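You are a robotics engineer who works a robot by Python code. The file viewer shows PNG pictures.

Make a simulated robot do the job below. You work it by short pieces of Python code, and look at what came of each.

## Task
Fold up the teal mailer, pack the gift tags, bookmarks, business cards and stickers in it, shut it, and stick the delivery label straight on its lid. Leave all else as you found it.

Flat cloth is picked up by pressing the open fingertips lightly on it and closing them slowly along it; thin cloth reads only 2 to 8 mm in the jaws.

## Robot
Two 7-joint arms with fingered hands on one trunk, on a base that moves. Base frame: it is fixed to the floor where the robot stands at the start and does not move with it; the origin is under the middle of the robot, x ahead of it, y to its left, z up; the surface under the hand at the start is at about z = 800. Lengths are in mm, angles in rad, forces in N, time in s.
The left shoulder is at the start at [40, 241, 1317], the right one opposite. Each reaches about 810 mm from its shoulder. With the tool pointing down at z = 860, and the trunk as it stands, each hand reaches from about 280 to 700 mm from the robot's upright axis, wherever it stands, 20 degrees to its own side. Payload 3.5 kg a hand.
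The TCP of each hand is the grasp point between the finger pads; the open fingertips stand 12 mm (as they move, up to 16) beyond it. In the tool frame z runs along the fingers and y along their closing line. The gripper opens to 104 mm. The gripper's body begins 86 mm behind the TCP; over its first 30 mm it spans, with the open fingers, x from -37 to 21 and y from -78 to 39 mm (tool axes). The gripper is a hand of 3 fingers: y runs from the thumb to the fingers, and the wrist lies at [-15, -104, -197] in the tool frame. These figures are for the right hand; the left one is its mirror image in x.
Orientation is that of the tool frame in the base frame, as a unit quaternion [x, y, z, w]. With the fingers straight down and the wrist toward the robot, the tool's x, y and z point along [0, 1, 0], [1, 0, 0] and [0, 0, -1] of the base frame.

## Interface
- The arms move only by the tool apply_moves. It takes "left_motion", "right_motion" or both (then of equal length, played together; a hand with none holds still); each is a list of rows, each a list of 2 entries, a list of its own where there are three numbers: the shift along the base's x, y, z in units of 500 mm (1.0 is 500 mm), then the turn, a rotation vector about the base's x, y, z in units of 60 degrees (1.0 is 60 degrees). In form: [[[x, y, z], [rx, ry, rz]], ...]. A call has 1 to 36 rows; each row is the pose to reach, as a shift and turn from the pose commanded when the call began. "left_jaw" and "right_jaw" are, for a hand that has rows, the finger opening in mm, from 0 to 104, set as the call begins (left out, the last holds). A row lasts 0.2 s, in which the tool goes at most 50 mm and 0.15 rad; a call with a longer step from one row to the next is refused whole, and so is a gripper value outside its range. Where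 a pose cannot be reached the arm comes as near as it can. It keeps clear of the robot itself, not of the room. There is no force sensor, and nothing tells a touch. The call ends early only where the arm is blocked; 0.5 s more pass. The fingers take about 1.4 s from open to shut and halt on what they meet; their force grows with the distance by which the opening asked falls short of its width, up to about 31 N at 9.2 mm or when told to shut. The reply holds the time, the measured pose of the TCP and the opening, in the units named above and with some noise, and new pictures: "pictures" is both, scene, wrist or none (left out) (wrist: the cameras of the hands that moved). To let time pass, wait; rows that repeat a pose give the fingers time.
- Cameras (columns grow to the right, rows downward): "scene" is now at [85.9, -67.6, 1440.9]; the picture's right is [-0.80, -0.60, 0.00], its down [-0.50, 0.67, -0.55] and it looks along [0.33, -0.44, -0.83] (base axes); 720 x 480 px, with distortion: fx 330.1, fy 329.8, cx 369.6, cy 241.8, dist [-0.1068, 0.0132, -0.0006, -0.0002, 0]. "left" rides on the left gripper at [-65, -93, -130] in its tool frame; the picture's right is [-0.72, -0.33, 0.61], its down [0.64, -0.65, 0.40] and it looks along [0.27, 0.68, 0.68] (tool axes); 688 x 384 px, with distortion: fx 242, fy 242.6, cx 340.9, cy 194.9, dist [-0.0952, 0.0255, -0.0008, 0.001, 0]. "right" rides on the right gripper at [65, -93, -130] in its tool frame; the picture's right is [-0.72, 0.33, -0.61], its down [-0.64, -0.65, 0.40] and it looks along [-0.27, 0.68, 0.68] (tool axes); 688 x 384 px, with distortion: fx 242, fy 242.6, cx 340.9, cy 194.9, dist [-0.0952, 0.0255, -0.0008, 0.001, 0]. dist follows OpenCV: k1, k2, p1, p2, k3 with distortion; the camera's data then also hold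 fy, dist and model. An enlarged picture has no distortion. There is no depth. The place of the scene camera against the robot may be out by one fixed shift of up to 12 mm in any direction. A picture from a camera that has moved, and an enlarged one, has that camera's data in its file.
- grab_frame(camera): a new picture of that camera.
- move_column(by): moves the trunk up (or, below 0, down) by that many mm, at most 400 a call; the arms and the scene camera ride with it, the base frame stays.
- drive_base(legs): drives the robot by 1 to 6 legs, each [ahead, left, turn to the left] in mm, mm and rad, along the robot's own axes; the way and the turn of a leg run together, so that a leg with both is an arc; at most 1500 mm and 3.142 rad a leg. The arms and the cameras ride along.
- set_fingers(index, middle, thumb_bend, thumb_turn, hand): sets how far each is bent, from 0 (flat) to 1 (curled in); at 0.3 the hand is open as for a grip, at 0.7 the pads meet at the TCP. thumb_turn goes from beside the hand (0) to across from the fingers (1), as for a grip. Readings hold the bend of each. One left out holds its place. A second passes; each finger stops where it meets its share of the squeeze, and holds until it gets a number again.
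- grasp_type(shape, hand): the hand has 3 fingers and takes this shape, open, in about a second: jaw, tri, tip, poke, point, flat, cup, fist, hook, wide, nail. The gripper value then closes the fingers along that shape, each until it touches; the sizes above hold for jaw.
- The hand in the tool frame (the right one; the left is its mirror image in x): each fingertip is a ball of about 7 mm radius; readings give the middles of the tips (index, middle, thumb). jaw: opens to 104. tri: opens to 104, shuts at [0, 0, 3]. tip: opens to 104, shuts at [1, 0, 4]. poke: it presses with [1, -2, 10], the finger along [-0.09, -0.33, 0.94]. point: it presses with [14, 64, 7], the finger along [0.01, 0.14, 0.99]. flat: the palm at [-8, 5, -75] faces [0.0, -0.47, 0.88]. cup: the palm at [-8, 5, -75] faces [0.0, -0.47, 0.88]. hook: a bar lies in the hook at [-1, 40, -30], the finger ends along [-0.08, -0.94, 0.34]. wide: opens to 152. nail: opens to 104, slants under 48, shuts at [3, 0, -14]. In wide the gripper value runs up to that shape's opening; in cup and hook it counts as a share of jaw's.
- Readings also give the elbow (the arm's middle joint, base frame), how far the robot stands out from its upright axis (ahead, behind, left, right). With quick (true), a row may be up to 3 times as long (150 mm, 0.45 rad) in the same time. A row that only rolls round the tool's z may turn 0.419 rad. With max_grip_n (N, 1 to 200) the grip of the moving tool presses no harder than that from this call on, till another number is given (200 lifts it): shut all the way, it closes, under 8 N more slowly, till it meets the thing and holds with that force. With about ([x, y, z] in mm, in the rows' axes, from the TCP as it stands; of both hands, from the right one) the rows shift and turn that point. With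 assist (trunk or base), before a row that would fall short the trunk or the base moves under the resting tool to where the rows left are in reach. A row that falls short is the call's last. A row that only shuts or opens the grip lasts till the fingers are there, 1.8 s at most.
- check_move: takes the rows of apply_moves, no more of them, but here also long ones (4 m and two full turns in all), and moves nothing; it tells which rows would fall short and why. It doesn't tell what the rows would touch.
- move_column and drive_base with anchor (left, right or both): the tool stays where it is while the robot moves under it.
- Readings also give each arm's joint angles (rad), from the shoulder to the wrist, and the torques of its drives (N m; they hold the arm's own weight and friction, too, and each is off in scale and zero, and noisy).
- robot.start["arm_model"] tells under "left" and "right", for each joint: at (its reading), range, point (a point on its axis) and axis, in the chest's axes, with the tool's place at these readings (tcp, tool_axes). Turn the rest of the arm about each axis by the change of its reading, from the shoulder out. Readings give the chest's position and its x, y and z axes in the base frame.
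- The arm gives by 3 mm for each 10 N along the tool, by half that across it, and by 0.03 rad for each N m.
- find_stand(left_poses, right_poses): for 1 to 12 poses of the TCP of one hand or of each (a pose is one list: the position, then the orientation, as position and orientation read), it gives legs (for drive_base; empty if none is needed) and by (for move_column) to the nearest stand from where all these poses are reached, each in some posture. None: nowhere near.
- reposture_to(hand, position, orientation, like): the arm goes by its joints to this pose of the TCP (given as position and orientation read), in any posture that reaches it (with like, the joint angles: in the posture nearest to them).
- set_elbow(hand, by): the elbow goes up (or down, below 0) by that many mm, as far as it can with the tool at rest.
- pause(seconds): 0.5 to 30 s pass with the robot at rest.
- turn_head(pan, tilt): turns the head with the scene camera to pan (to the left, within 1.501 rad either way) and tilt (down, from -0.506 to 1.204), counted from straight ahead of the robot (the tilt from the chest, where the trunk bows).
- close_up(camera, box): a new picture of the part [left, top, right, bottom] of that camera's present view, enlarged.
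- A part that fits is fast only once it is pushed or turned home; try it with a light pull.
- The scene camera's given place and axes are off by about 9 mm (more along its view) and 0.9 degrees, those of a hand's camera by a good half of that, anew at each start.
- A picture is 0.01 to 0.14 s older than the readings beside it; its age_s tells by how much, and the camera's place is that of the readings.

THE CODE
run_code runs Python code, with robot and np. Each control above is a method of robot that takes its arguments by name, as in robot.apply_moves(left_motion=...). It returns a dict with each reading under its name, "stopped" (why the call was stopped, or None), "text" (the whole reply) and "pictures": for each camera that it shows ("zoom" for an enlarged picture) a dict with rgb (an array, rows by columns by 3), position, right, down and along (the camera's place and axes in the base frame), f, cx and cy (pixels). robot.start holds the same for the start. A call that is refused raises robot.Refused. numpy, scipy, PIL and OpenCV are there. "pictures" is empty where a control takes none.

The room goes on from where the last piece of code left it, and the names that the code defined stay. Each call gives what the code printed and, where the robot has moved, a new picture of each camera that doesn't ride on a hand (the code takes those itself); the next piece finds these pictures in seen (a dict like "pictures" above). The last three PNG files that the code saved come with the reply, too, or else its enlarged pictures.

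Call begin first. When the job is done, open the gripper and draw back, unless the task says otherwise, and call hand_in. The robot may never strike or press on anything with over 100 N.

Request:
begin()

```text
The code runs in /workdir/runs/start0.
clock: 0.0
left_position: [510.5, -10.2, 1175.9]
left_orientation: [0.707, 0.707, 0.0, 0.0]
left_grip_width: 103.7
left_shape: jaw
left_bend: [0.3, 0.3, 0.3, 0.97]
left_fingertips: [[-6.2, 58.1, 3.0], [11.3, 59.2, 4.1], [0.8, -58.7, 1.8]]
left_joint angles: [1.07, -0.145, -0.672, 1.635, 0.131, -2.011, 0.733]
left_joint torques: [14.14, -2.02, 1.66, 2.77, -0.51, 0.39, 0.32]
left_elbow: [302.1, 179.5, 1183.2]
right_position: [307.1, -444.8, 1063.2]
right_orientation: [0.706, 0.708, 0.0, 0.001]
right_grip_width: 103.8
right_shape: jaw
right_bend: [0.3, 0.3, 0.3, 0.97]
right_fingertips: [[6.0, 57.9, 3.5], [-11.0, 59.9, 4.2], [-0.1, -58.5, 1.8]]
right_joint angles: [-0.723, 0.909, 0.894, 2.347, 1.094, -1.251, 0.222]
right_joint torques: [0.82, 5.06, 4.5, 2.32, -0.1, 0.52, 0.0]
right_elbow: [-63.3, -492.2, 1182.6]
trunk travel left (down, up): [-413.0, 342.0]
robot x, y, heading: [-1.6, 1.8, -0.002]
stands out: [587.0, 240.0, 300.0, 561.0]
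chest position: [20.2, 0.1, 1318.7]
chest axes: [[0.9985, 0.0, -0.0553], [0.0, 1.0, 0.0], [0.0553, 0.0, 0.9985]]
head pan, tilt: [-0.932, 0.984]
at 0 s; pictures: scene
```

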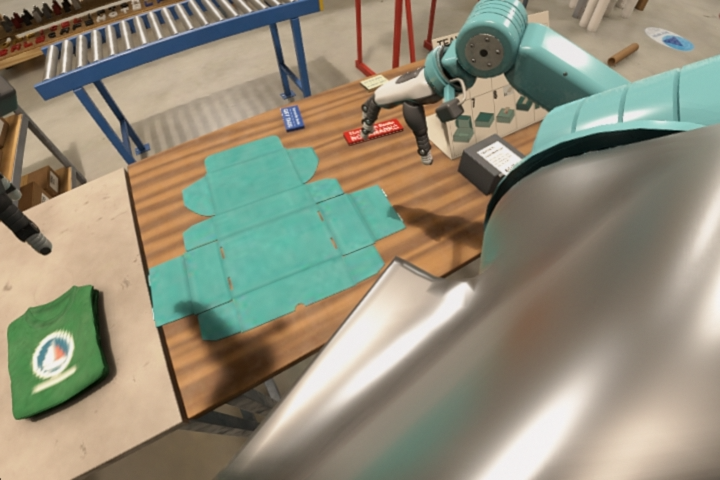

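```python
import json, os
from PIL import Image
def show(d, depth=0):
    for k,v in d.items():
        if k=='pictures': 
            print('pictures', {c:{kk:(vv if kk!='rgb' else vv.shape) for kk,vv in p.items()} for c,p in v.items()})
        else: print(k, v)
show(robot.start)
for c in ['left','right']:
    r=robot.grab_frame(camera=c)
    Image.fromarray(r['pictures'][c]['rgb']).save(f'{c}.png')
print(os.getcwd(), os.listdir('.'))
```

```text
stopped None
text clock: 0.0
left_position: [510.5, -10.2, 1175.9]
left_orientation: [0.707, 0.707, 0.0, 0.0]
left_grip_width: 103.7
left_shape: jaw
left_bend: [0.3, 0.3, 0.3, 0.97]
left_fingertips: [[-6.2, 58.1, 3.0], [11.3, 59.2, 4.1], [0.8, -58.7, 1.8]]
left_joint angles: [1.07, -0.145, -0.672, 1.635, 0.131, -2.011, 0.733]
left_joint torques: [14.14, -2.02, 1.66, 2.77, -0.51, 0.39, 0.32]
left_elbow: [302.1, 179.5, 1183.2]
right_position: [307.1, -444.8, 1063.2]
right_orientation: [0.706, 0.708, 0.0, 0.001]
right_grip_width: 103.8
right_shape: jaw
right_bend: [0.3, 0.3, 0.3, 0.97]
right_fingertips: [[6.0, 57.9, 3.5], [-11.0, 59.9, 4.2], [-0.1, -58.5, 1.8]]
right_joint angles: [-0.723, 0.909, 0.894, 2.347, 1.094, -1.251, 0.222]
right_joint torques: [0.82, 5.06, 4.5, 2.32, -0.1, 0.52, 0.0]
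right_elbow: [-63.3, -492.2, 1182.6]
trunk travel left (down, up): [-413.0, 342.0]
robot x, y, heading: [-1.6, 1.8, -0.002]
stands out: [587.0, 240.0, 300.0, 561.0]
chest position: [20.2, 0.1, 1318.7]
chest axes: [[0.9985, 0.0, -0.0553], [0.0, 1.0, 0.0], [0.0553, 0.0, 0.9985]]
head pan, tilt: [-0.932, 0.984]
clock 0.0
left_position [510.5, -10.2, 1175.9]
left_orientation [0.707, 0.707, 0.0, 0.0]
left_grip_width 103.7
left_shape jaw
left_bend [0.3, 0.3, 0.3, 0.97]
left_fingertips [[-6.2, 58.1, 3.0], [11.3, 59.2, 4.1], [0.8, -58.7, 1.8]]
left_joint angles [1.07, -0.145, -0.672, 1.635, 0.131, -2.011, 0.733]
left_joint torques [14.14, -2.02, 1.66, 2.77, -0.51, 0.39, 0.32]
left_elbow [302.1, 179.5, 1183.2]
right_position [307.1, -444.8, 1063.2]
right_orientation [0.706, 0.708, 0.0, 0.001]
right_grip_width 103.8
right_shape jaw
right_bend [0.3, 0.3, 0.3, 0.97]
right_fingertips [[6.0, 57.9, 3.5], [-11.0, 59.9, 4.2], [-0.1, -58.5, 1.8]]
right_joint angles [-0.723, 0.909, 0.894, 2.347, 1.094, -1.251, 0.222]
right_joint torques [0.82, 5.06, 4.5, 2.32, -0.1, 0.52, 0.0]
right_elbow [-63.3, -492.2, 1182.6]
trunk travel left (down, up) [-413.0, 342.0]
robot x, y, heading [-1.6, 1.8, -0.002]
stands out [587.0, 240.0, 300.0, 561.0]
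chest position [20.2, 0.1, 1318.7]
chest axes [[0.9985, 0.0, -0.0553], [0.0, 1.0, 0.0], [0.0553, 0.0, 0.9985]]
head pan, tilt [-0.932, 0.984]
pictures {'scene': {'position': array([  85.9,  -67.6, 1440.9]), 'right': array([-0.8028, -0.5962,  0.    ]), 'down': array([-0.4967,  0.6689, -0.5531]), 'along': array([ 0.3297, -0.444 , -0.8331]), 'f': 330.1, 'cx': 369.6, 'cy': 241.8, 'fy': 329.8, 'dist': array([-0.1068,  0.0132, -0.0006, -0.0002,  0.    ]), 'model': 'radial', 'age_s': 0.04, 'rgb': (480, 720, 3)}, 'right': {'position': array([ 214.4, -378.9, 1193.8]), 'right': array([ 0.3265, -0.7188,  0.6137]), 'down': array([-0.652 , -0.6414, -0.4043]), 'along': array([ 0.6844, -0.2682, -0.6781]), 'f': 242.0, 'cx': 340.9, 'cy': 194.9, 'fy': 242.6, 'dist': array([-0.0952,  0.0255, -0.0008,  0.001 ,  0.    ]), 'model': 'radial', 'age_s': 0.044, 'rgb': (384, 688, 3)}, 'left': {'position': array([ 417. ,  -73.9, 1306.2]), 'right': array([-0.326 , -0.7195, -0.6132]), 'down': array([-0.6535,  0.6403, -0.4038]), 'along': array([ 0.6832,  0.2691, -0.6789]), 'f': 242.0, 'cx': 340.9, 'cy': 194.9, 'fy': 242.6, 'dist': array([-0.0952,  0.0255, -0.0008,  0.001 ,  0.    ]), 'model': 'radial', 'age_s': 0.035, 'rgb': (384, 688, 3)}}
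arm_model {'left': {'at': [1.07006, -0.14504, -0.6716, 1.63485, 0.13073, -2.00975, 0.73217], 'range': [[-1.15192, 2.96706], [-0.40143, 2.56563], [-2.56563, 2.56563], [0.03491, 2.51327], [-2.86234, 2.86234], [-2.00713, 2.00713], [-3.00197, 3.00197]], 'point': [[20.0, 173.5, 0.0], [20.0, 240.5, 0.0], [98.5, 227.4, -43.0], [290.3, 179.2, -122.3], [337.2, 120.0, -67.0], [382.7, 5.5, 76.7], [418.2, 5.5, 34.7]], 'axis': [[0.0, -1.0, 0.0], [0.48, 0.0, 0.8772], [-0.868, 0.1446, 0.475], [-0.398, -0.7746, -0.4915], [-0.2406, 0.6052, -0.7589], [-0.5101, -0.744, -0.4316], [-0.6452, -0.0008, 0.764]], 'slides': [False, False, False, False, False, False, False], 'tcp': [498.0, -9.5, -114.4], 'tool_axes': [[-0.0009, 1.0, 0.0004], [0.9985, 0.0008, 0.0555], [0.0555, 0.0004, -0.9985]]}, 'right': {'at': [-0.72292, 0.90879, 0.89413, 2.34694, 1.09467, -1.2507, 0.22183], 'range': [[-1.15192, 2.96706], [-0.40143, 2.56563], [-2.56563, 2.56563], [0.03491, 2.51327], [-2.86234, 2.86234], [-2.00713, 2.00713], [-3.00197, 3.00197]], 'point': [[20.0, -173.5, 0.0], [20.0, -240.5, 0.0], [-16.8, -311.9, -41.7], [-77.5, -492.2, -137.7], [12.9, -499.2, -114.4], [185.3, -459.4, -47.0], [220.7, -459.4, -89.0]], 'axis': [[0.0, -1.0, 0.0], [-0.7499, 0.0, 0.6616], [-0.4067, -0.7887, -0.461], [-0.2579, -0.3849, 0.8862], [0.9103, 0.2105, 0.3564], [0.1694, -0.9751, 0.143], [0.6448, -0.0001, -0.7643]], 'slides': [False, False, False, False, False, False, False], 'tcp': [300.4, -444.4, -238.2], 'tool_axes': [[-0.0013, 1.0, -0.0012], [0.9985, 0.0013, 0.055], [0.055, -0.0011, -0.9985]]}}
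/workdir/runs/start0 ['now.json', '.link', '.new', '.mark', '.shown', 'printed.txt', 'left.png', 'pics', 'right.png']
at 0 s; pictures: left.png, right.png
```

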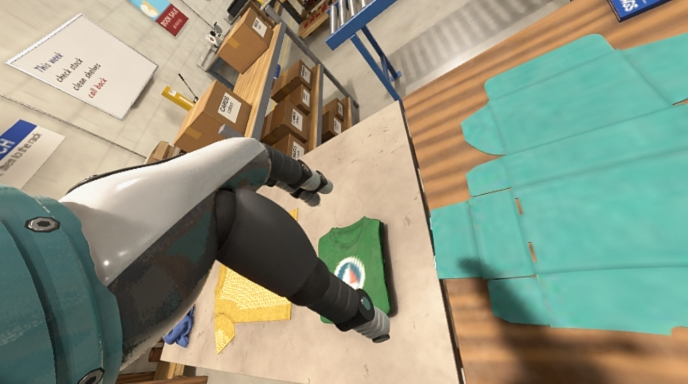

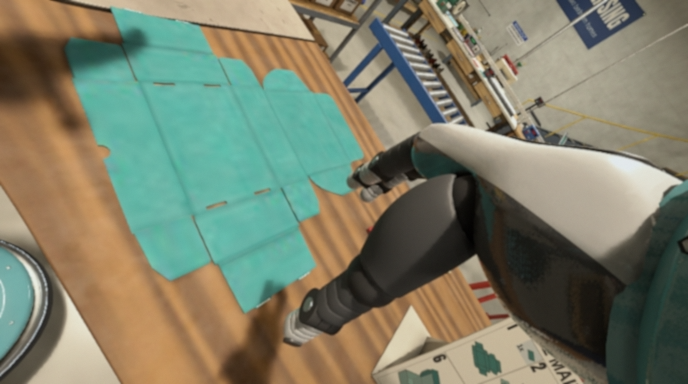

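```python
def cu(cam, box, name):
    r=robot.close_up(camera=cam, box=box)
    p=r['pictures']['zoom']
    Image.fromarray(p['rgb']).save(name+'.png')
    return p
p1=cu('scene',[130,110,430,350],'a')
p2=cu('scene',[260,50,560,220],'b')
print({k:v for k,v in p1.items() if k!='rgb'}, p1['rgb'].shape)
print(open('now.json').read()[:500]); print(os.listdir('pics'))
```

```text
{'position': array([  85.9,  -67.6, 1440.9]), 'right': array([-0.8028, -0.5962,  0.    ]), 'down': array([-0.4967,  0.6689, -0.5531]), 'along': array([ 0.3297, -0.444 , -0.8331]), 'f': 613.4, 'cx': 543.5, 'cy': 265.0, 'age_s': 0.04} (482, 720, 3)
{"scene": "pics/001_scene"}
['001_scene.png', '002_left.png', '004_zoom.png', '000_scene.png', '005_zoom.png', '000_left.json', '003_right.png', '000_left.png', '000_scene.json', '000_right.png', '002_left.json', '004_zoom.json', '003_right.json', '005_zoom.json', '001_scene.json', '000_right.json']
at 0 s; pictures: a.png, b.png
```

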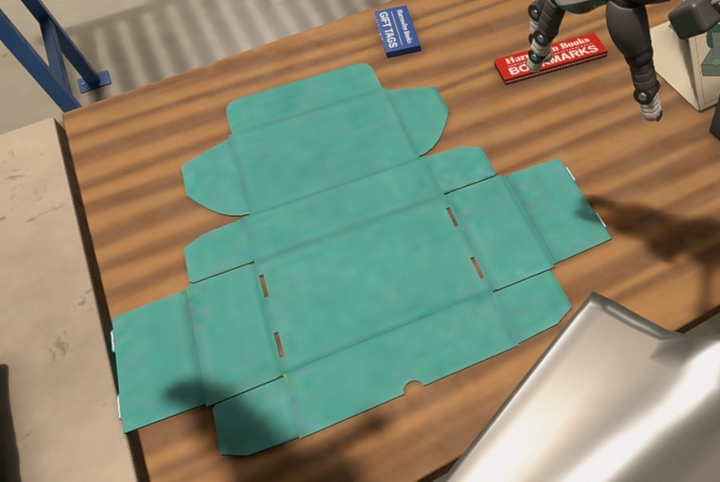

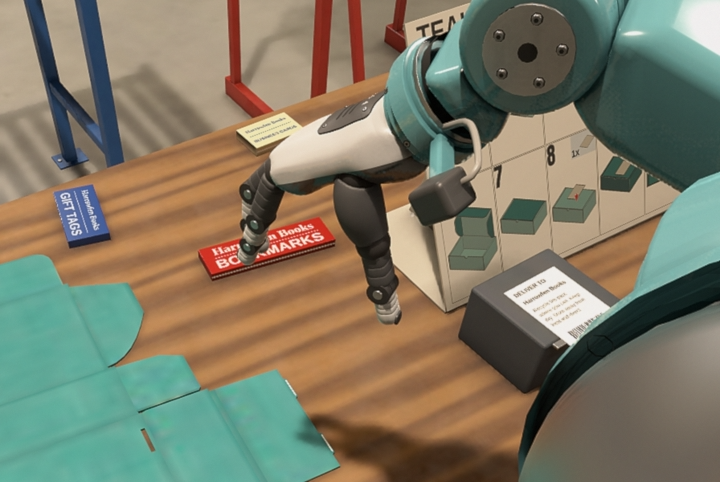

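```python
src = r'''
import numpy as np, cv2
from PIL import Image, ImageDraw
from scipy.spatial.transform import Rotation as Rot, Slerp
np.set_printoptions(precision=3, suppress=True, linewidth=160)
def ray(p,u,v):
    fx=p['f']; fy=p.get('fy',fx)
    if 'dist' in p and p['dist'] is not None:
        K=np.array([[fx,0,p['cx']],[0,fy,p['cy']],[0,0,1.]])
        q=cv2.undistortPointsIter(np.array([[[u,v]]],float),K,np.array(p['dist'],float),None,None,(3,100,1e-9))[0,0]
    else: q=np.array([(u-p['cx'])/fx,(v-p['cy'])/fy])
    d=q[0]*np.array(p['right'])+q[1]*np.array(p['down'])+np.array(p['along'])
    return np.array(p['position'],float), d/np.linalg.norm(d)
def bp(p,u,v,z=800):
    o,d=ray(p,u,v); return o+d*(z-o[2])/d[2]
def proj(p,X):
    X=np.atleast_2d(np.array(X,float))-np.array(p['position'])
    c=np.stack([X@p['right'],X@p['down'],X@p['along']],1)
    x=c[:,0]/c[:,2]; y=c[:,1]/c[:,2]
    if 'dist' in p and p['dist'] is not None:
        k1,k2,p1,p2,k3=p['dist']; r2=x*x+y*y; s=1+k1*r2+k2*r2*r2+k3*r2**3
        x,y=x*s+2*p1*x*y+p2*(r2+2*x*x), y*s+p1*(r2+2*y*y)+2*p2*x*y
    return np.stack([x*p['f']+p['cx'],y*p.get('fy',p['f'])+p['cy']],1)
def tri(obs):
    A=np.zeros((3,3)); b=np.zeros(3); L=[]
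    for p,u,v in obs:
        o,d=ray(p,u,v); M=np.eye(3)-np.outer(d,d); A+=M; b+=M@o; L.append((o,M))
    X=np.linalg.solve(A,b)
    return X,[round(float(np.linalg.norm(M@(X-o))),1) for o,M in L]
def ortho(p,x0,x1,y0,y1,z=800,s=1.5,grid=50,name=None):
    # picture: up = +x, left = +y
    H=int((x1-x0)*s); W=int((y1-y0)*s)
    xs=x1-(np.arange(H)+.5)/s; ys=y1-(np.arange(W)+.5)/s
    XX,YY=np.meshgrid(xs,ys,indexing='ij')
    P=np.stack([XX.ravel(),YY.ravel(),np.full(XX.size,z)],1)
    uv=proj(p,P).astype(np.float32)
    dep=(P-p['position'])@p['along']; uv[dep<20]=-10
    im=cv2.remap(p['rgb'],uv[:,0].reshape(H,W),uv[:,1].reshape(H,W),cv2.INTER_CUBIC)
    I=Image.fromarray(im)
    if grid:
        D=ImageDraw.Draw(I,'RGBA')
        for x in np.arange(np.ceil(x0/grid)*grid,x1,grid):
            r=(x1-x)*s; D.line([(0,r),(W,r)],fill=(255,255,255,70)); D.text((2,r-11),str(int(x)),fill=(255,255,0,255))
        for y in np.arange(np.ceil(y0/grid)*grid,y1,grid):
            c=(y1-y)*s; D.line([(c,0),(c,H)],fill=(255,255,255,70)); D.text((c+2,2),str(int(y)),fill=(255,255,0,255))
    if name: I.save(name+'.png')
    return I
'''
open('lib1.py','w').write(src); exec(src)
S0=robot.start['pictures']['scene']
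ortho(S0,50,850,-1000,200,s=1.0,name='a')
```

```text
at 0 s; pictures: a.png
```

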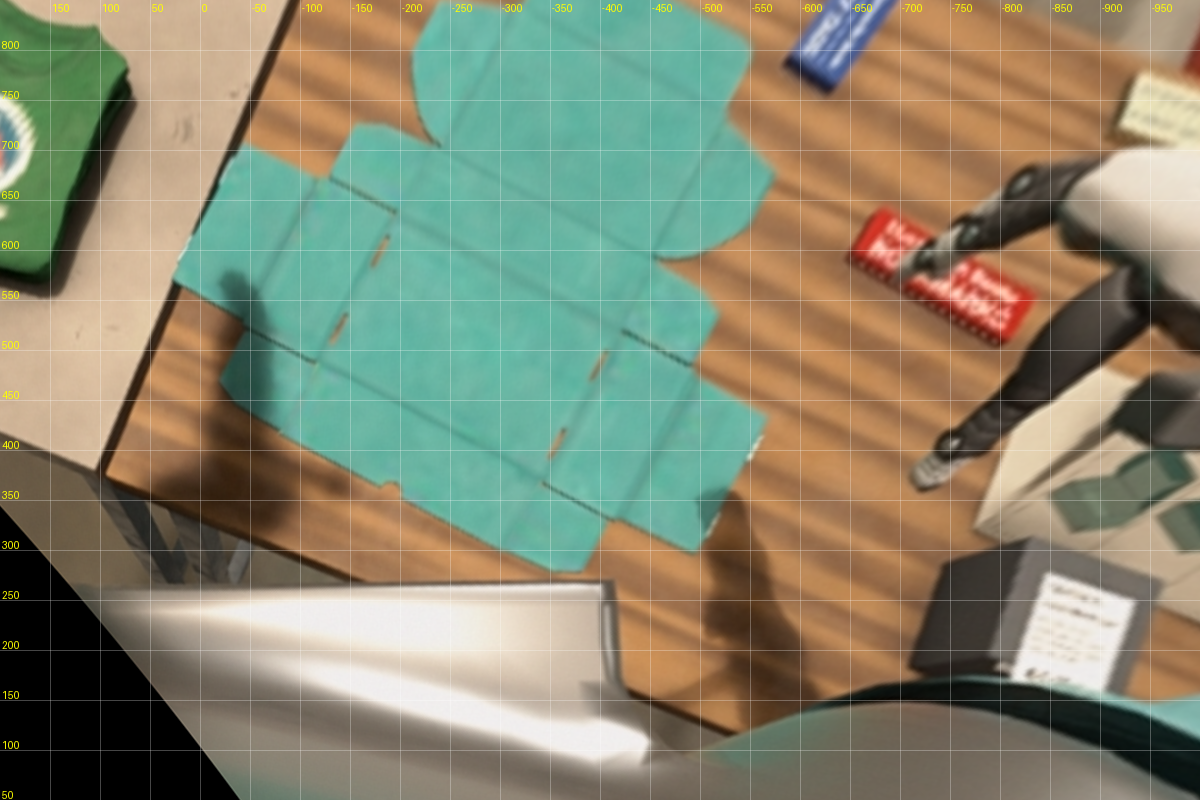

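```python
def head(pan,tilt,name=None):
    r=robot.turn_head(pan=pan,tilt=tilt); p=r['pictures']['scene']
    if name: Image.fromarray(p['rgb']).save(name+'.png')
    return p
h1=head(0,1.1,'a'); h2=head(-1.45,0.6,'b'); h3=head(-0.5,0.7)
print(h1['position'],h2['position'],h3['position'])
```

```text
[ 110.1    0.1 1431.8] [  48.6 -108.1 1478.6] [ 126.9  -49.7 1468. ]
at 5 s; pictures: scene, a.png, b.png
```

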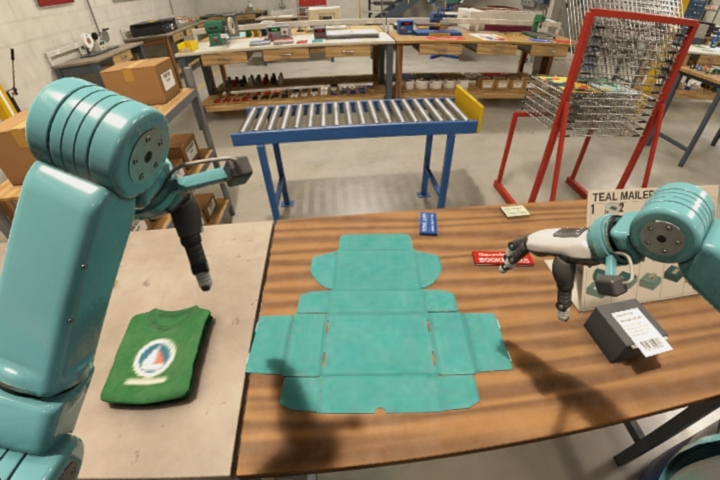

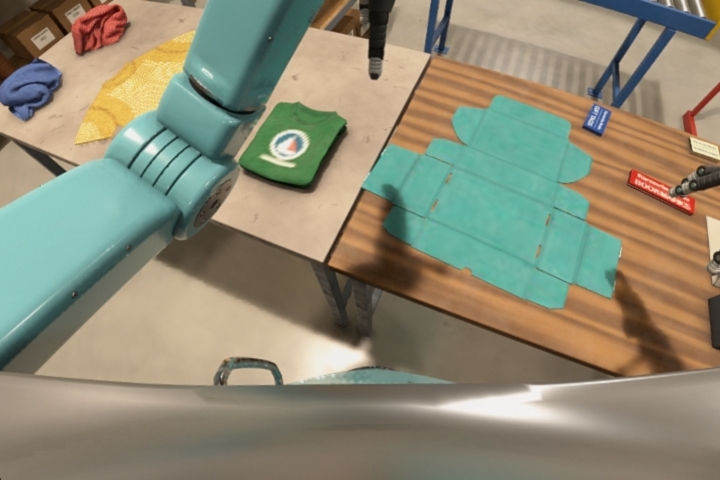

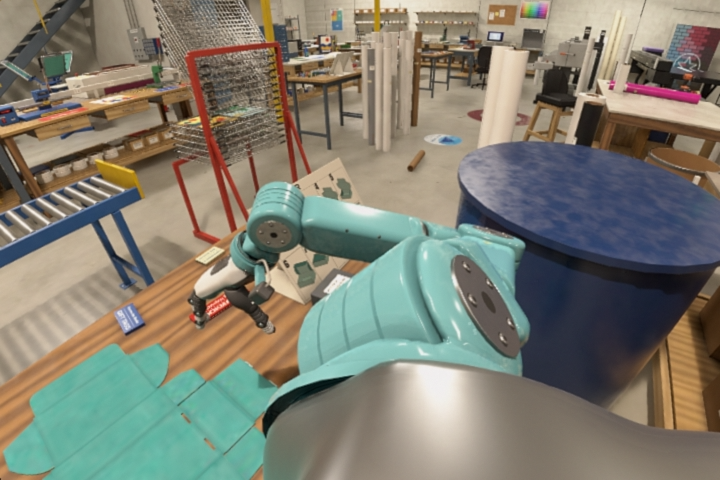

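```python
src2 = r'''
CMD={}; LAST={}
def upd(r):
    LAST.clear(); LAST.update(r); return r
def meas(h,r=None):
    r=r or LAST
    return np.array(r[h+'_position'],float), Rot.from_quat(r[h+'_orientation'])
def sync(hs=('left','right'),r=None):
    for h in hs: CMD[h]=meas(h,r)
def interp(p0,R0,p1,R1,n):
    dv=(R1*R0.inv()).as_rotvec()
    return [(p0+(p1-p0)*(i+1)/n, Rot.from_rotvec(dv*(i+1)/n)*R0) for i in range(n)]
def nsteps(p0,R0,p1,R1,v,w):
    return max(1,int(np.ceil(max(np.linalg.norm(p1-p0)/v,(R1*R0.inv()).magnitude()/w)-1e-9)))
def torows(h,poses):
    p0,R0=CMD[h]
    return [[list(map(float,(p-p0)/500)),list(map(float,(R*R0.inv()).as_rotvec()/(np.pi/3)))] for p,R in poses]
def play(P,jaw=None,pictures='none',**kw):
    # P: dict hand-> list of poses (equal length)
    n=len(next(iter(P.values()))); r=None; i=0
    while i<n:
        j=min(n,i+36)
        # keep the turn of one call under 170 degrees
        for h in P:
            for k in range(i,j):
                if (P[h][k][1]*CMD[h][1].inv()).magnitude()>2.9: j=max(i+1,k); break
        a={h+'_motion':torows(h,P[h][i:j]) for h in P}
        if jaw and i==0:
            for h in jaw: a[h+'_jaw']=float(jaw[h])
        if j==n and pictures!='none': a['pictures']=pictures
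        r=upd(robot.apply_moves(**a,**kw))
        if r['stopped']:
            print('STOPPED:',r['stopped']); sync(list(P)); return r
        for h in P: CMD[h]=P[h][j-1]
        i=j
    return r
def path(h,wps,v=45,w=0.14):
    p0,R0=CMD[h]; out=[]
    for p,R in wps:
        p=p0 if p is None else np.array(p,float); R=R0 if R is None else R
        out+=interp(p0,R0,p,R,nsteps(p0,R0,p,R,v,w)); p0,R0=p,R
    return out
def head(pan,tilt,name=None):
    r=upd(robot.turn_head(pan=pan,tilt=tilt)); p=r['pictures']['scene']
    if name: Image.fromarray(p['rgb']).save(name+'.png')
    return p
def grab(c,name=None):
    p=robot.grab_frame(camera=c)['pictures'][c]
    if name: Image.fromarray(p['rgb']).save(name+'.png')
    return p
def cu(cam, box, name=None):
    p=robot.close_up(camera=cam, box=[int(b) for b in box])['pictures']['zoom']
    if name: Image.fromarray(p['rgb']).save(name+'.png')
    return p
'''
open('lib2.py','w').write(src2); exec(src2)
r=upd(robot.pause(seconds=0.5)); sync()
print(r['text'])
r=play({'right':path('right',[([420,-250,1060],None)])})
print(r['text'])
h4=head(-1.0,0.65)
```

```text
clock: 5.7
left_position: [510.5, -10.2, 1175.9]
left_orientation: [0.706, 0.708, 0.0, 0.0]
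left_grip_width: 103.7
left_shape: jaw
left_bend: [0.3, 0.3, 0.3, 0.97]
left_fingertips: [[-6.2, 58.1, 3.0], [11.3, 59.2, 4.1], [0.8, -58.7, 1.8]]
left_joint angles: [1.07, -0.145, -0.672, 1.635, 0.131, -2.011, 0.733]
left_joint torques: [13.73, -2.79, 2.13, 2.91, -0.46, 0.43, 0.28]
left_elbow: [302.1, 179.5, 1183.2]
right_position: [307.2, -444.8, 1063.3]
right_orientation: [0.706, 0.708, 0.0, 0.001]
right_grip_width: 103.8
right_shape: jaw
right_bend: [0.3, 0.3, 0.3, 0.97]
right_fingertips: [[6.0, 57.9, 3.5], [-11.0, 59.9, 4.2], [-0.1, -58.5, 1.8]]
right_joint angles: [-0.723, 0.909, 0.894, 2.347, 1.094, -1.251, 0.222]
right_joint torques: [0.63, 5.24, 4.63, 2.04, -0.13, 0.53, 0.01]
right_elbow: [-63.3, -492.2, 1182.6]
trunk travel left (down, up): [-413.0, 342.0]
robot x, y, heading: [-1.6, 1.8, -0.002]
stands out: [587.0, 240.0, 300.0, 561.0]
chest position: [20.2, 0.1, 1318.7]
chest axes: [[0.9985, 0.0, -0.0553], [0.0, 1.0, 0.0], [0.0553, 0.0, 0.9985]]
head pan, tilt: [-0.499, 0.7]
clock: 7.7
left_position: [510.4, -10.1, 1176.0]
left_orientation: [0.706, 0.708, 0.001, -0.001]
left_grip_width: 103.7
left_shape: jaw
left_bend: [0.3, 0.3, 0.3, 0.97]
left_fingertips: [[-6.2, 58.1, 3.0], [11.3, 59.2, 4.1], [0.8, -58.7, 1.8]]
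left_joint angles: [1.07, -0.145, -0.672, 1.635, 0.131, -2.011, 0.731]
left_joint torques: [13.7, -2.55, 1.99, 2.57, -0.44, 0.46, 0.27]
left_elbow: [302.1, 179.5, 1183.2]
right_position: [419.2, -248.5, 1061.1]
right_orientation: [0.707, 0.707, -0.001, 0.001]
right_grip_width: 103.6
right_shape: jaw
right_bend: [0.3, 0.3, 0.3, 0.97]
right_fingertips: [[6.0, 57.9, 3.5], [-11.0, 59.9, 4.2], [-0.1, -58.5, 1.8]]
right_joint angles: [-0.873, 2.224, 0.56, 2.328, 0.74, -0.909, 1.71]
right_joint torques: [6.96, 2.34, 4.06, 0.31, -0.65, 0.07, -0.05]
right_elbow: [208.7, -473.2, 1412.5]
right joints allow a turn about the tool's z of: [1.222, -0.873]
trunk travel left (down, up): [-413.0, 342.0]
robot x, y, heading: [-1.6, 1.8, -0.002]
stands out: [587.0, 240.0, 300.0, 545.0]
chest position: [20.0, 0.1, 1318.6]
chest axes: [[0.9985, -0.0001, -0.0551], [0.0001, 1.0, 0.0], [0.0551, 0.0, 0.9985]]
head pan, tilt: [-0.499, 0.7]
at 9 s; pictures: scene
```

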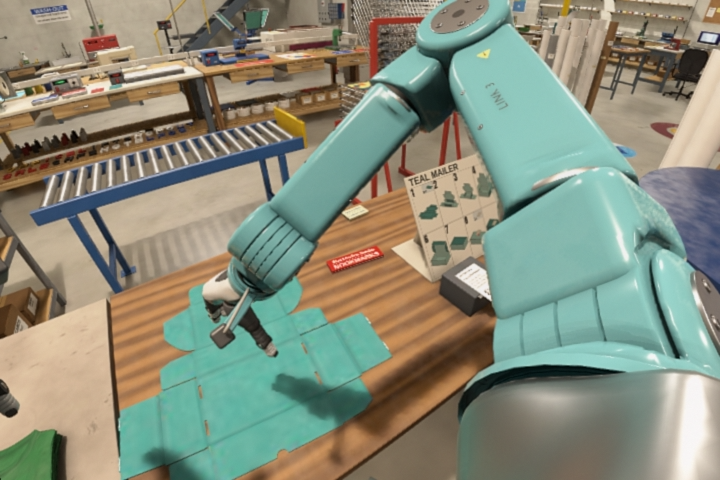

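```python
p=cu('scene',[395,145,515,225],'a'); p=cu('scene',[405,205,525,285],'b')
```

```text
at 9 s; pictures: a.png, b.png
```

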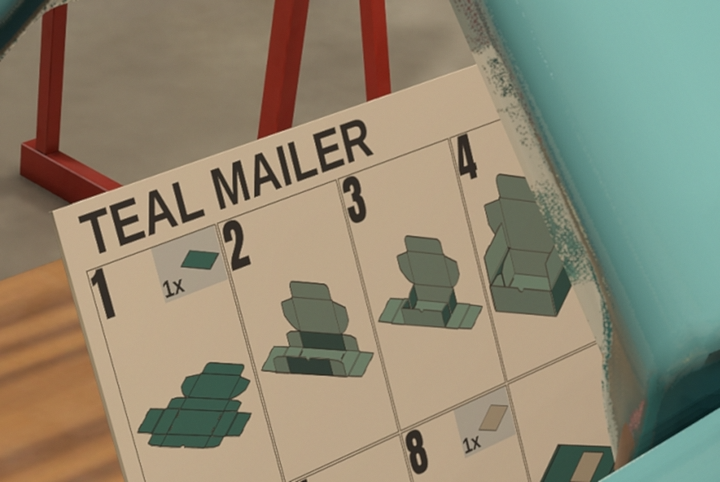

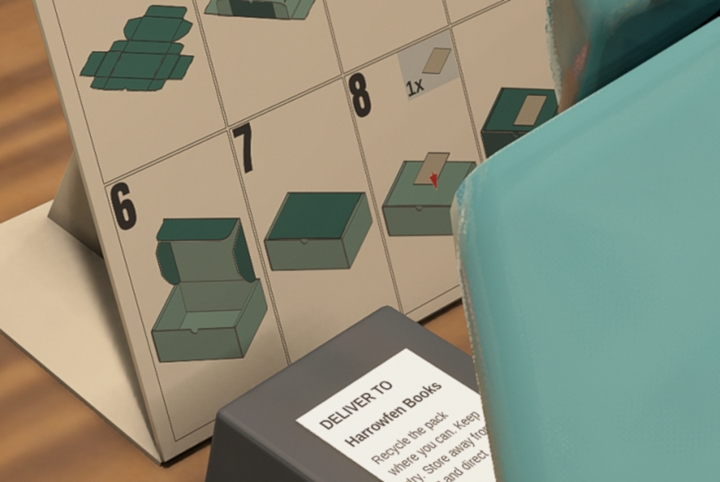

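```python
RD=Rot.from_matrix(np.array([[0,1,0],[1,0,0],[0,0,-1.]]).T)
def Rz(d): return Rot.from_euler('z',d,degrees=True)
def Rx(d): return Rot.from_euler('x',d,degrees=True)
def Ry(d): return Rot.from_euler('y',d,degrees=True)
def check(h,poses):
    r=robot.check_move(**{h+'_motion':torows(h,poses)})
    return r['text']
wp=[(np.array([420,-480,1100.]),Rz(-40)*RD)]
print(check('right',wp))
wp=[(np.array([380,-480,1100.]),Rz(-60)*Ry(-15)*RD)]
print(check('right',wp))
for uv in [(404,180),(432,282),(440,292),(468,316),(350,265)]: print(bp(h4,*uv))
```

```text
every row is in reach
right fingertips at the last pose, as now bent (base frame): [[468.0, -512.0, 1098.0], [457.0, -526.0, 1097.0], [374.0, -442.0, 1099.0]]
every row is in reach
right fingertips at the last pose, as now bent (base frame): [[413.0, -526.0, 1113.0], [399.0, -535.0, 1112.0], [351.0, -431.0, 1084.0]]
[  689.509 -1301.675   800.   ]
[ 313.709 -768.184  800.   ]
[ 277.664 -743.226  800.   ]
[ 179.481 -701.488  800.   ]
[ 558.282 -700.529  800.   ]
at 9 s; pictures: scene
```

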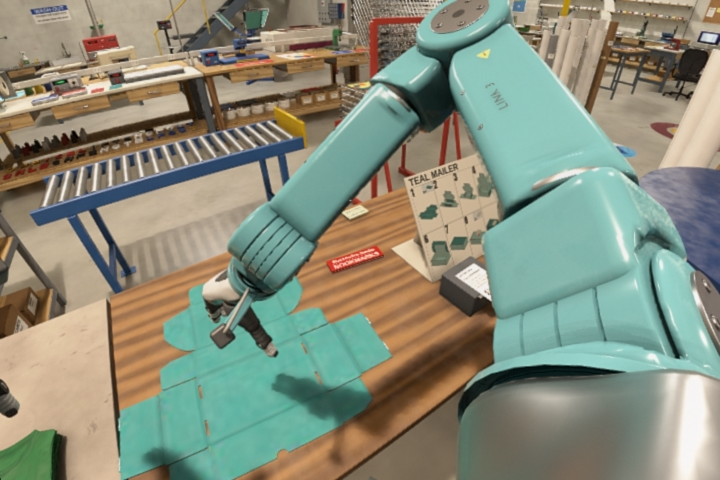

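```python
wp=[(np.array([350,-480,1100.]),Rz(-70)*RD)]
print(check('right',wp))
r=play({'right':path('right',wp)},pictures='wrist')
w1=r['pictures']['right']; Image.fromarray(w1['rgb']).save('a.png')
print(r['right_position'],r['right_elbow'],r['stands out'],r['right_joint angles'])
```

```text
every row is in reach
right fingertips at the last pose, as now bent (base frame): [[375.0, -532.0, 1098.0], [359.0, -539.0, 1097.0], [329.0, -424.0, 1099.0]]
[348.0, -479.4, 1099.2] [66.7, -540.3, 1312.6] [587.0, 240.0, 300.0, 607.0] [-0.354, 1.559, 0.34, 2.265, 0.913, -1.74, 1.874]
at 11 s; pictures: scene, a.png
```

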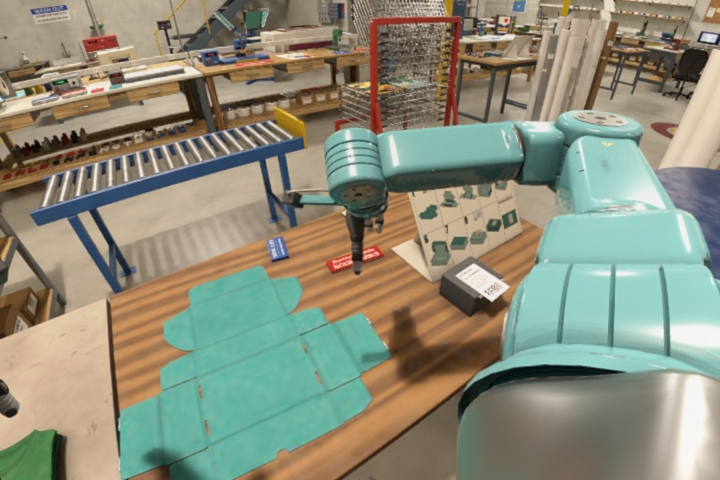

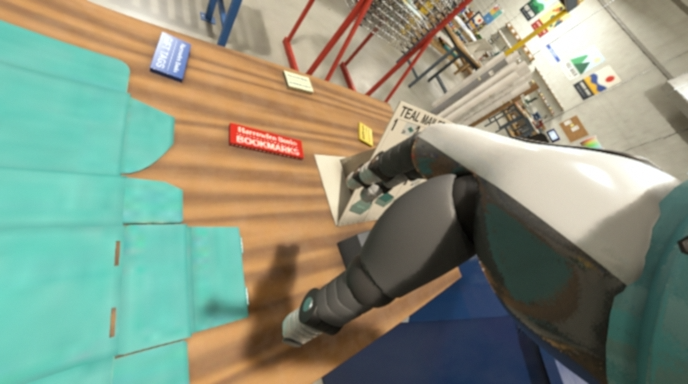

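```python
p=cu('scene',[420,175,540,255],'a'); p=cu('right',[270,60,430,160],'b'); p=cu('scene',[430,245,530,325],'c')
for uv in [(366,133),(298,81),(266,141),(170,57)]: print(bp(w1,*uv,805))
```

```text
[  486.445 -1104.322   805.   ]
[ 714.61  -949.697  805.   ]
[ 562.48 -720.14  805.  ]
[ 804.074 -629.753  805.   ]
at 11 s; pictures: a.png, b.png, c.png
```

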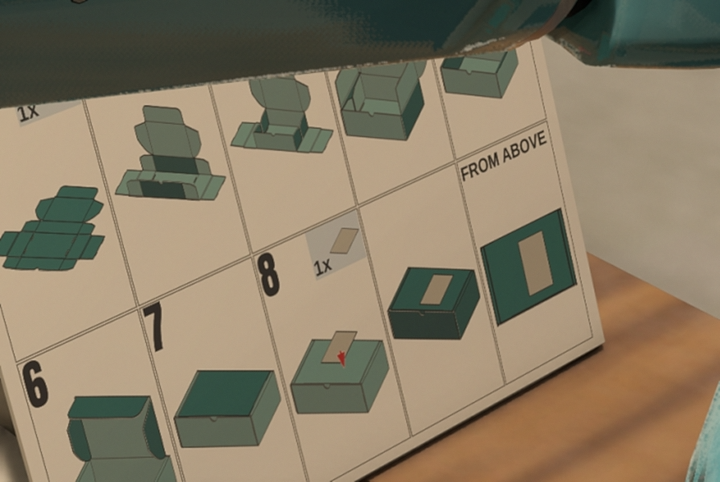

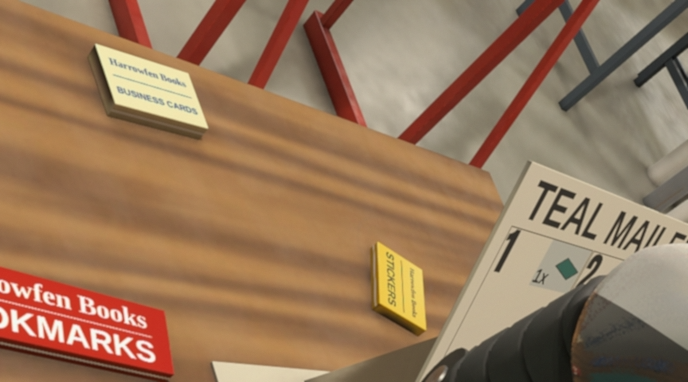

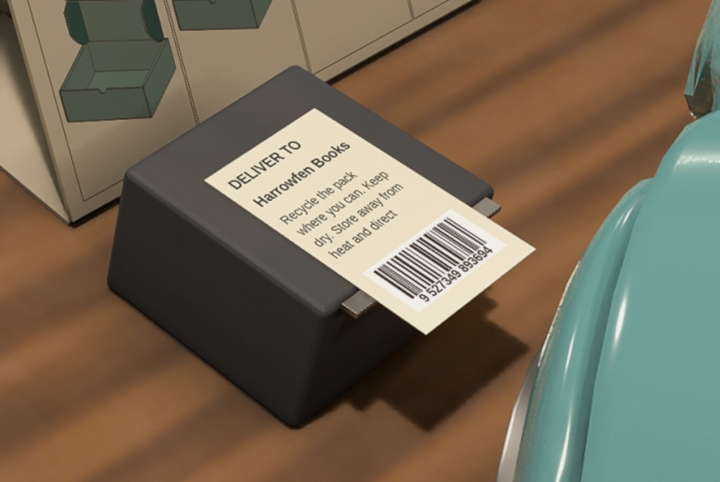

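```python
r=play({'right':path('right',[([420,-300,1100],RD)])})
print(r['right_elbow'],r['stands out'])
r=upd(robot.move_column(by=150)); sync()
h5=head(-1.45,0.75,'a')
print(h5['position'],r['left_position'],r['right_position'],r['chest axes'])
```

```text
[149.0, -510.2, 1413.1] [587.0, 240.0, 300.0, 582.0]
[  26.8 -100.2 1612.5] [510.6, -10.5, 1326.8] [419.2, -300.9, 1250.0] [[0.9999, 0.0, -0.0103], [0.0, 1.0, 0.0001], [0.0103, -0.0001, 0.9999]]
at 17 s; pictures: scene, a.png
```

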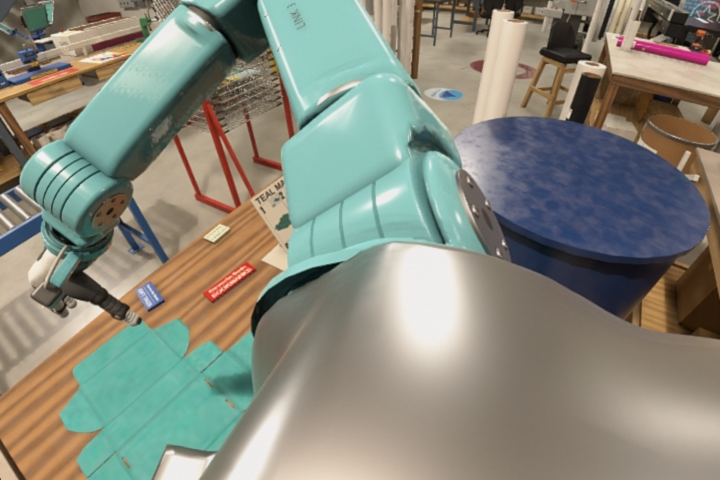

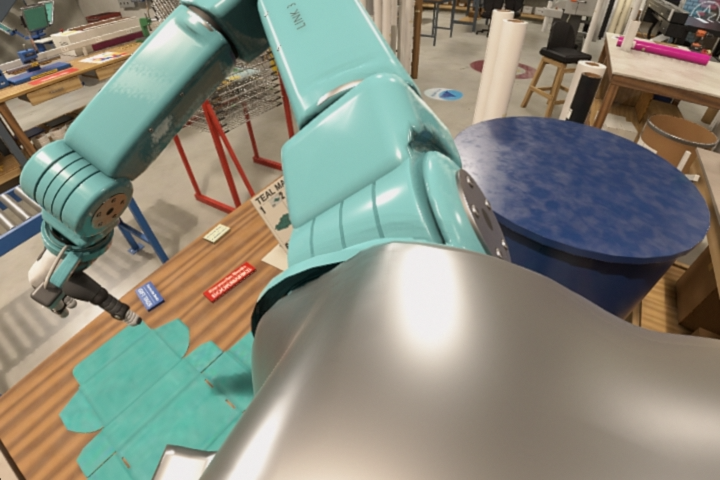

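```python
from scipy.optimize import least_squares
pts2=[(459,175),(475,153),(520,143),(600,147),(660,162),(480,205),(540,238),(620,262),(690,266)]
pts5=[(458,137),(490,120),(540,118),(610,133),(680,174),(709,215),(690,247),(640,257),(580,249),(520,227)]
def f(x):
    return [np.hypot(*(bp(p,u,v,x[2])[:2]-x[:2]))-x[3] for p,ps in((h2,pts2),(h5,pts5)) for u,v in ps]
s=least_squares(f,[-300,-900,1000,300]); print(s.x, np.round(s.fun))
n=np.array([np.cos(np.radians(-22.3)),np.sin(np.radians(-22.3))]); t=np.array([-n[1],n[0]])
print(n@s.x[:2],t@s.x[:2])
```

```text
[ -520.7   -1064.042  1096.542   409.851] [  5. -24. -40.  10.  40.  24.  29.  23.   2.  -6.   5.   7.  12. -14. -16. -23. -18. -11.  -5.]
-77.99920647789959 -1182.0448864954385
at 17 s; pictures: none, as the robot has not moved
```

```python
r=play({'left':path('left',[([400,300,1290],RD)])})
print(r['left_position'],r['left_elbow'],r['stands out'])
r=upd(robot.drive_base(legs=[[0,0,-0.39]])); sync()
print(r['text'])
h6=head(0,0.95,'a')
```

```text
[399.6, 301.8, 1290.5] [122.4, 518.9, 1402.1] [495.0, 240.0, 593.0, 570.0]
clock: 21.7
left_position: [483.4, 128.8, 1290.3]
left_orientation: [0.83, 0.558, 0.0, 0.0]
left_grip_width: 103.8
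left_shape: jaw
left_bend: [0.3, 0.3, 0.3, 0.97]
left_fingertips: [[-6.2, 58.1, 3.0], [11.3, 59.2, 4.1], [0.8, -58.7, 1.8]]
left_joint angles: [0.798, 1.234, -0.611, 2.332, 1.014, -1.492, 0.913]
left_joint torques: [7.65, 6.21, 4.8, 0.52, -0.49, 0.42, 0.34]
left_elbow: [308.0, 434.1, 1405.9]
right_position: [276.0, -435.8, 1252.1]
right_orientation: [0.83, 0.557, -0.002, 0.0]
right_grip_width: 103.6
right_shape: jaw
right_bend: [0.3, 0.3, 0.3, 0.97]
right_fingertips: [[6.0, 57.9, 3.5], [-11.0, 59.9, 4.2], [-0.1, -58.5, 1.8]]
right_joint angles: [-0.656, 2.114, 0.401, 2.257, 0.96, -0.789, 1.405]
right_joint torques: [5.83, 4.26, 4.74, -0.87, -0.39, 0.06, 0.06]
right_elbow: [-49.7, -510.0, 1581.5]
trunk travel left (down, up): [-563.0, 191.0]
robot x, y, heading: [-3.0, 2.6, -0.39]
stands out: [495.0, 240.0, 593.0, 570.0]
chest position: [4.5, -0.8, 1468.0]
chest axes: [[0.9259, -0.3776, -0.0099], [0.3776, 0.926, -0.0003], [0.0093, -0.0035, 1.0]]
head pan, tilt: [-1.45, 0.75]
at 24 s; pictures: scene, a.png
```

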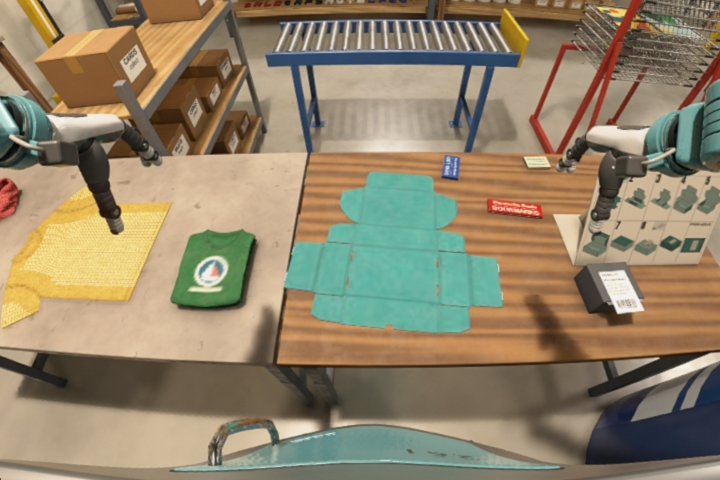

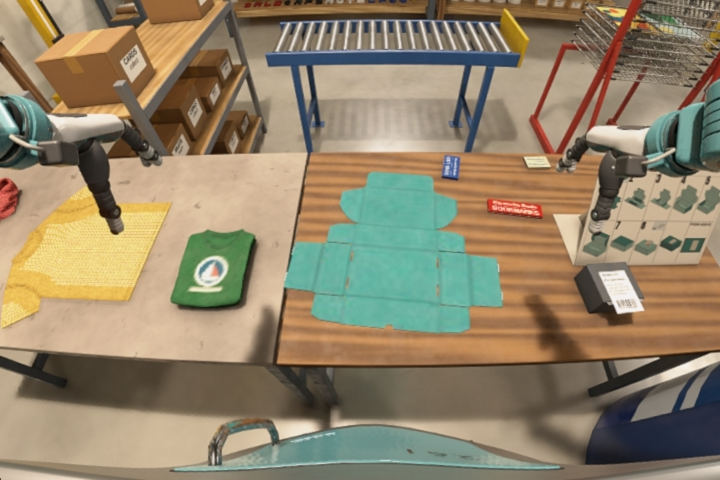

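```python
src3 = r'''
TH=-0.39; RT=Rot.from_euler('z',TH); RTi=RT.inv()   # table frame -> base frame
RD=Rot.from_matrix(np.array([[0,1,0],[1,0,0],[0,0,-1.]]).T)
def Rz(d): return Rot.from_euler('z',d,degrees=True)
def Rx(d): return Rot.from_euler('x',d,degrees=True)
def Ry(d): return Rot.from_euler('y',d,degrees=True)
def toT(p):
    q=dict(p)
    if q.get('T'): return q
    for k in ('position','right','down','along'): q[k]=RTi.apply(np.array(p[k],float))
    q['T']=True; return q
def meas(h,r=None):
    r=r or LAST
    return RTi.apply(np.array(r[h+'_position'],float)), RTi*Rot.from_quat(r[h+'_orientation'])
def torows(h,poses):
    p0,R0=CMD[h]
    return [[list(map(float,RT.apply(p-p0)/500)),list(map(float,RT.apply((R*R0.inv()).as_rotvec())/(np.pi/3)))] for p,R in poses]
def check(h,poses):
    return robot.check_move(**{h+'_motion':torows(h,[(np.array(p,float),R) for p,R in poses])})['text']
def head(pan,tilt,name=None):
    r=upd(robot.turn_head(pan=pan,tilt=tilt)); p=r['pictures']['scene']
    if name: Image.fromarray(p['rgb']).save(name+'.png')
    return toT(p)
def grab(c,name=None):
    p=robot.grab_frame(camera=c)['pictures'][c]
    if name: Image.fromarray(p['rgb']).save(name+'.png')
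    p=toT(p); p['cam']=c; return p
def cu(cam, box, name=None):
    p=robot.close_up(camera=cam, box=[int(b) for b in box])['pictures']['zoom']
    if name: Image.fromarray(p['rgb']).save(name+'.png')
    p=toT(p); p['cam']=cam; return p
def tips(h,r=None):
    r=r or LAST; p,R=meas(h,r)
    return p+R.apply(np.array(r[h+'_fingertips']))
def st(hs=('left','right')):
    for h in hs:
        p,R=meas(h); e=(R*CMD[h][1].inv()).as_rotvec(degrees=True)
        print(h,'tcp',p.round(1),'err',(p-CMD[h][0]).round(1),e.round(1),'w',LAST[h+'_grip_width'],'elbow',RTi.apply(LAST[h+'_elbow']).round(0),'q',LAST[h+'_joint angles'])
        print('   tips',tips(h).round(1).tolist())
def pq(p,R): return list(map(float,RT.apply(np.array(p,float)))),list(map(float,(RT*R).as_quat()))
def base():
    x,y,a=LAST['robot x, y, heading']; return RTi.apply([x,y,0])[:2].round(1), round(np.degrees(a-TH),1)
'''
open('lib3.py','w').write(src3); exec(src3)
sync(); st()
h6=toT(h6)
p=cu('scene',[605,165,720,235],'a')
z1=cu('scene',[270,160,530,340],'b')
ortho(z1,300,1000,-400,300,s=1.5,name='c')
```

```text
left tcp [ 398.1  302.4 1290.4] err [0. 0. 0.] [0. 0. 0.] w 103.8 elbow [ 120.  519. 1406.] q [0.798, 1.234, -0.611, 2.332, 1.014, -1.492, 0.913]
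   tips [[456.3, 296.3, 1287.4], [457.3, 313.8, 1286.3], [339.4, 303.0, 1288.6]]
right tcp [ 420.8 -298.6 1252. ] err [0. 0. 0.] [0. 0. 0.] w 103.6 elbow [ 148. -491. 1581.] q [-0.656, 2.114, 0.401, 2.257, 0.96, -0.791, 1.405]
   tips [[478.7, -292.7, 1248.4], [480.7, -309.7, 1247.7], [362.3, -298.6, 1250.3]]
at 24 s; pictures: a.png, b.png, c.png
```

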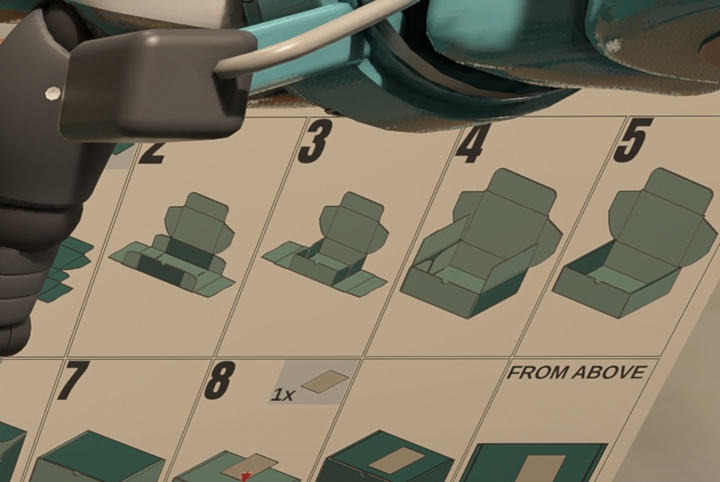

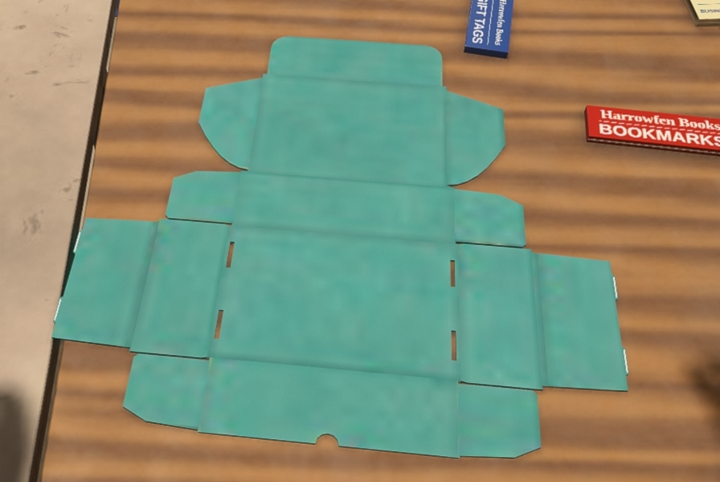

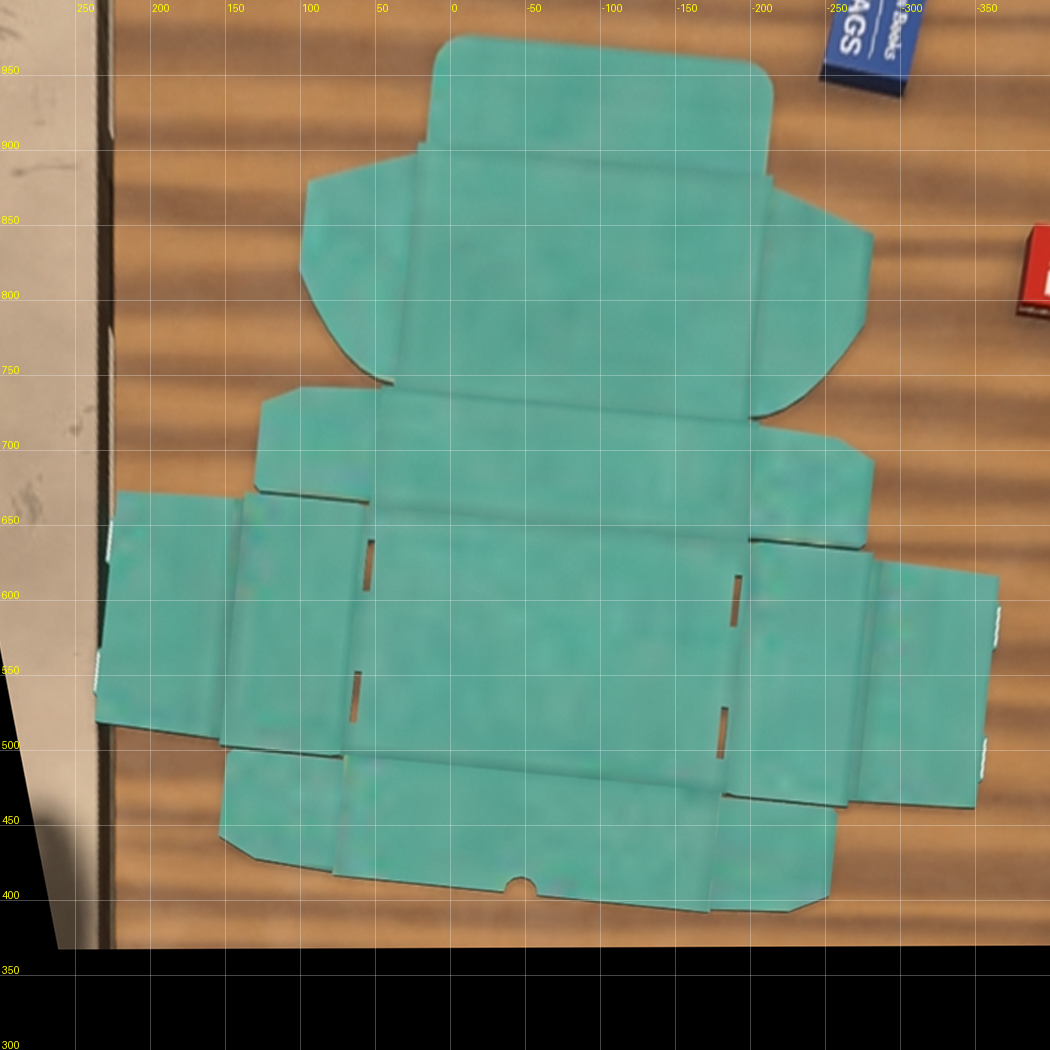

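```python
r=upd(robot.move_column(by=-150)); sync(); st()
Rs=Rz(90)*Ry(-50)*RD
for Rq in [Rz(60)*RD, Rz(80)*RD, Rz(80)*Ry(-30)*RD]:
    print(check('right',[([450,-60,1080],Rq)]))
```

```text
left tcp [ 398.2  302.  1141.4] err [0. 0. 0.] [0. 0. 0.] w 103.8 elbow [ 129.  519. 1243.] q [0.695, 1.22, -0.44, 2.391, 1.009, -1.546, 0.906]
   tips [[456.3, 295.9, 1138.5], [457.4, 313.4, 1137.4], [339.5, 302.6, 1139.5]]
right tcp [ 418.4 -298.3 1102. ] err [0. 0. 0.] [0. 0. 0.] w 103.6 elbow [ 151. -501. 1427.] q [-0.569, 2.066, 0.375, 2.316, 0.939, -0.829, 1.407]
   tips [[476.3, -292.2, 1098.5], [478.4, -309.2, 1097.9], [359.9, -298.5, 1100.2]]
every row is in reach
right fingertips at the last pose, as now bent (base frame): [[437.0, -187.0, 1076.0], [448.0, -200.0, 1075.0], [348.0, -263.0, 1077.0]]
right hand would fall short: row 1 (row 1: joint 1, 2 at its end (1 is at the shoulder); short by 12.0 mm and 0.07 rad; another posture of the arm reaches the last pose; with assist the robot looks for a place from which the rows are in reach)
right fingertips at the last pose, as now bent (base frame): [[421.0, -175.0, 1076.0], [436.0, -183.0, 1075.0], [363.0, -277.0, 1077.0]]
every row is in reach
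right fingertips at the last pose, as now bent (base frame): [[418.0, -180.0, 1105.0], [433.0, -188.0, 1105.0], [368.0, -269.0, 1048.0]]
at 26 s; pictures: scene
```

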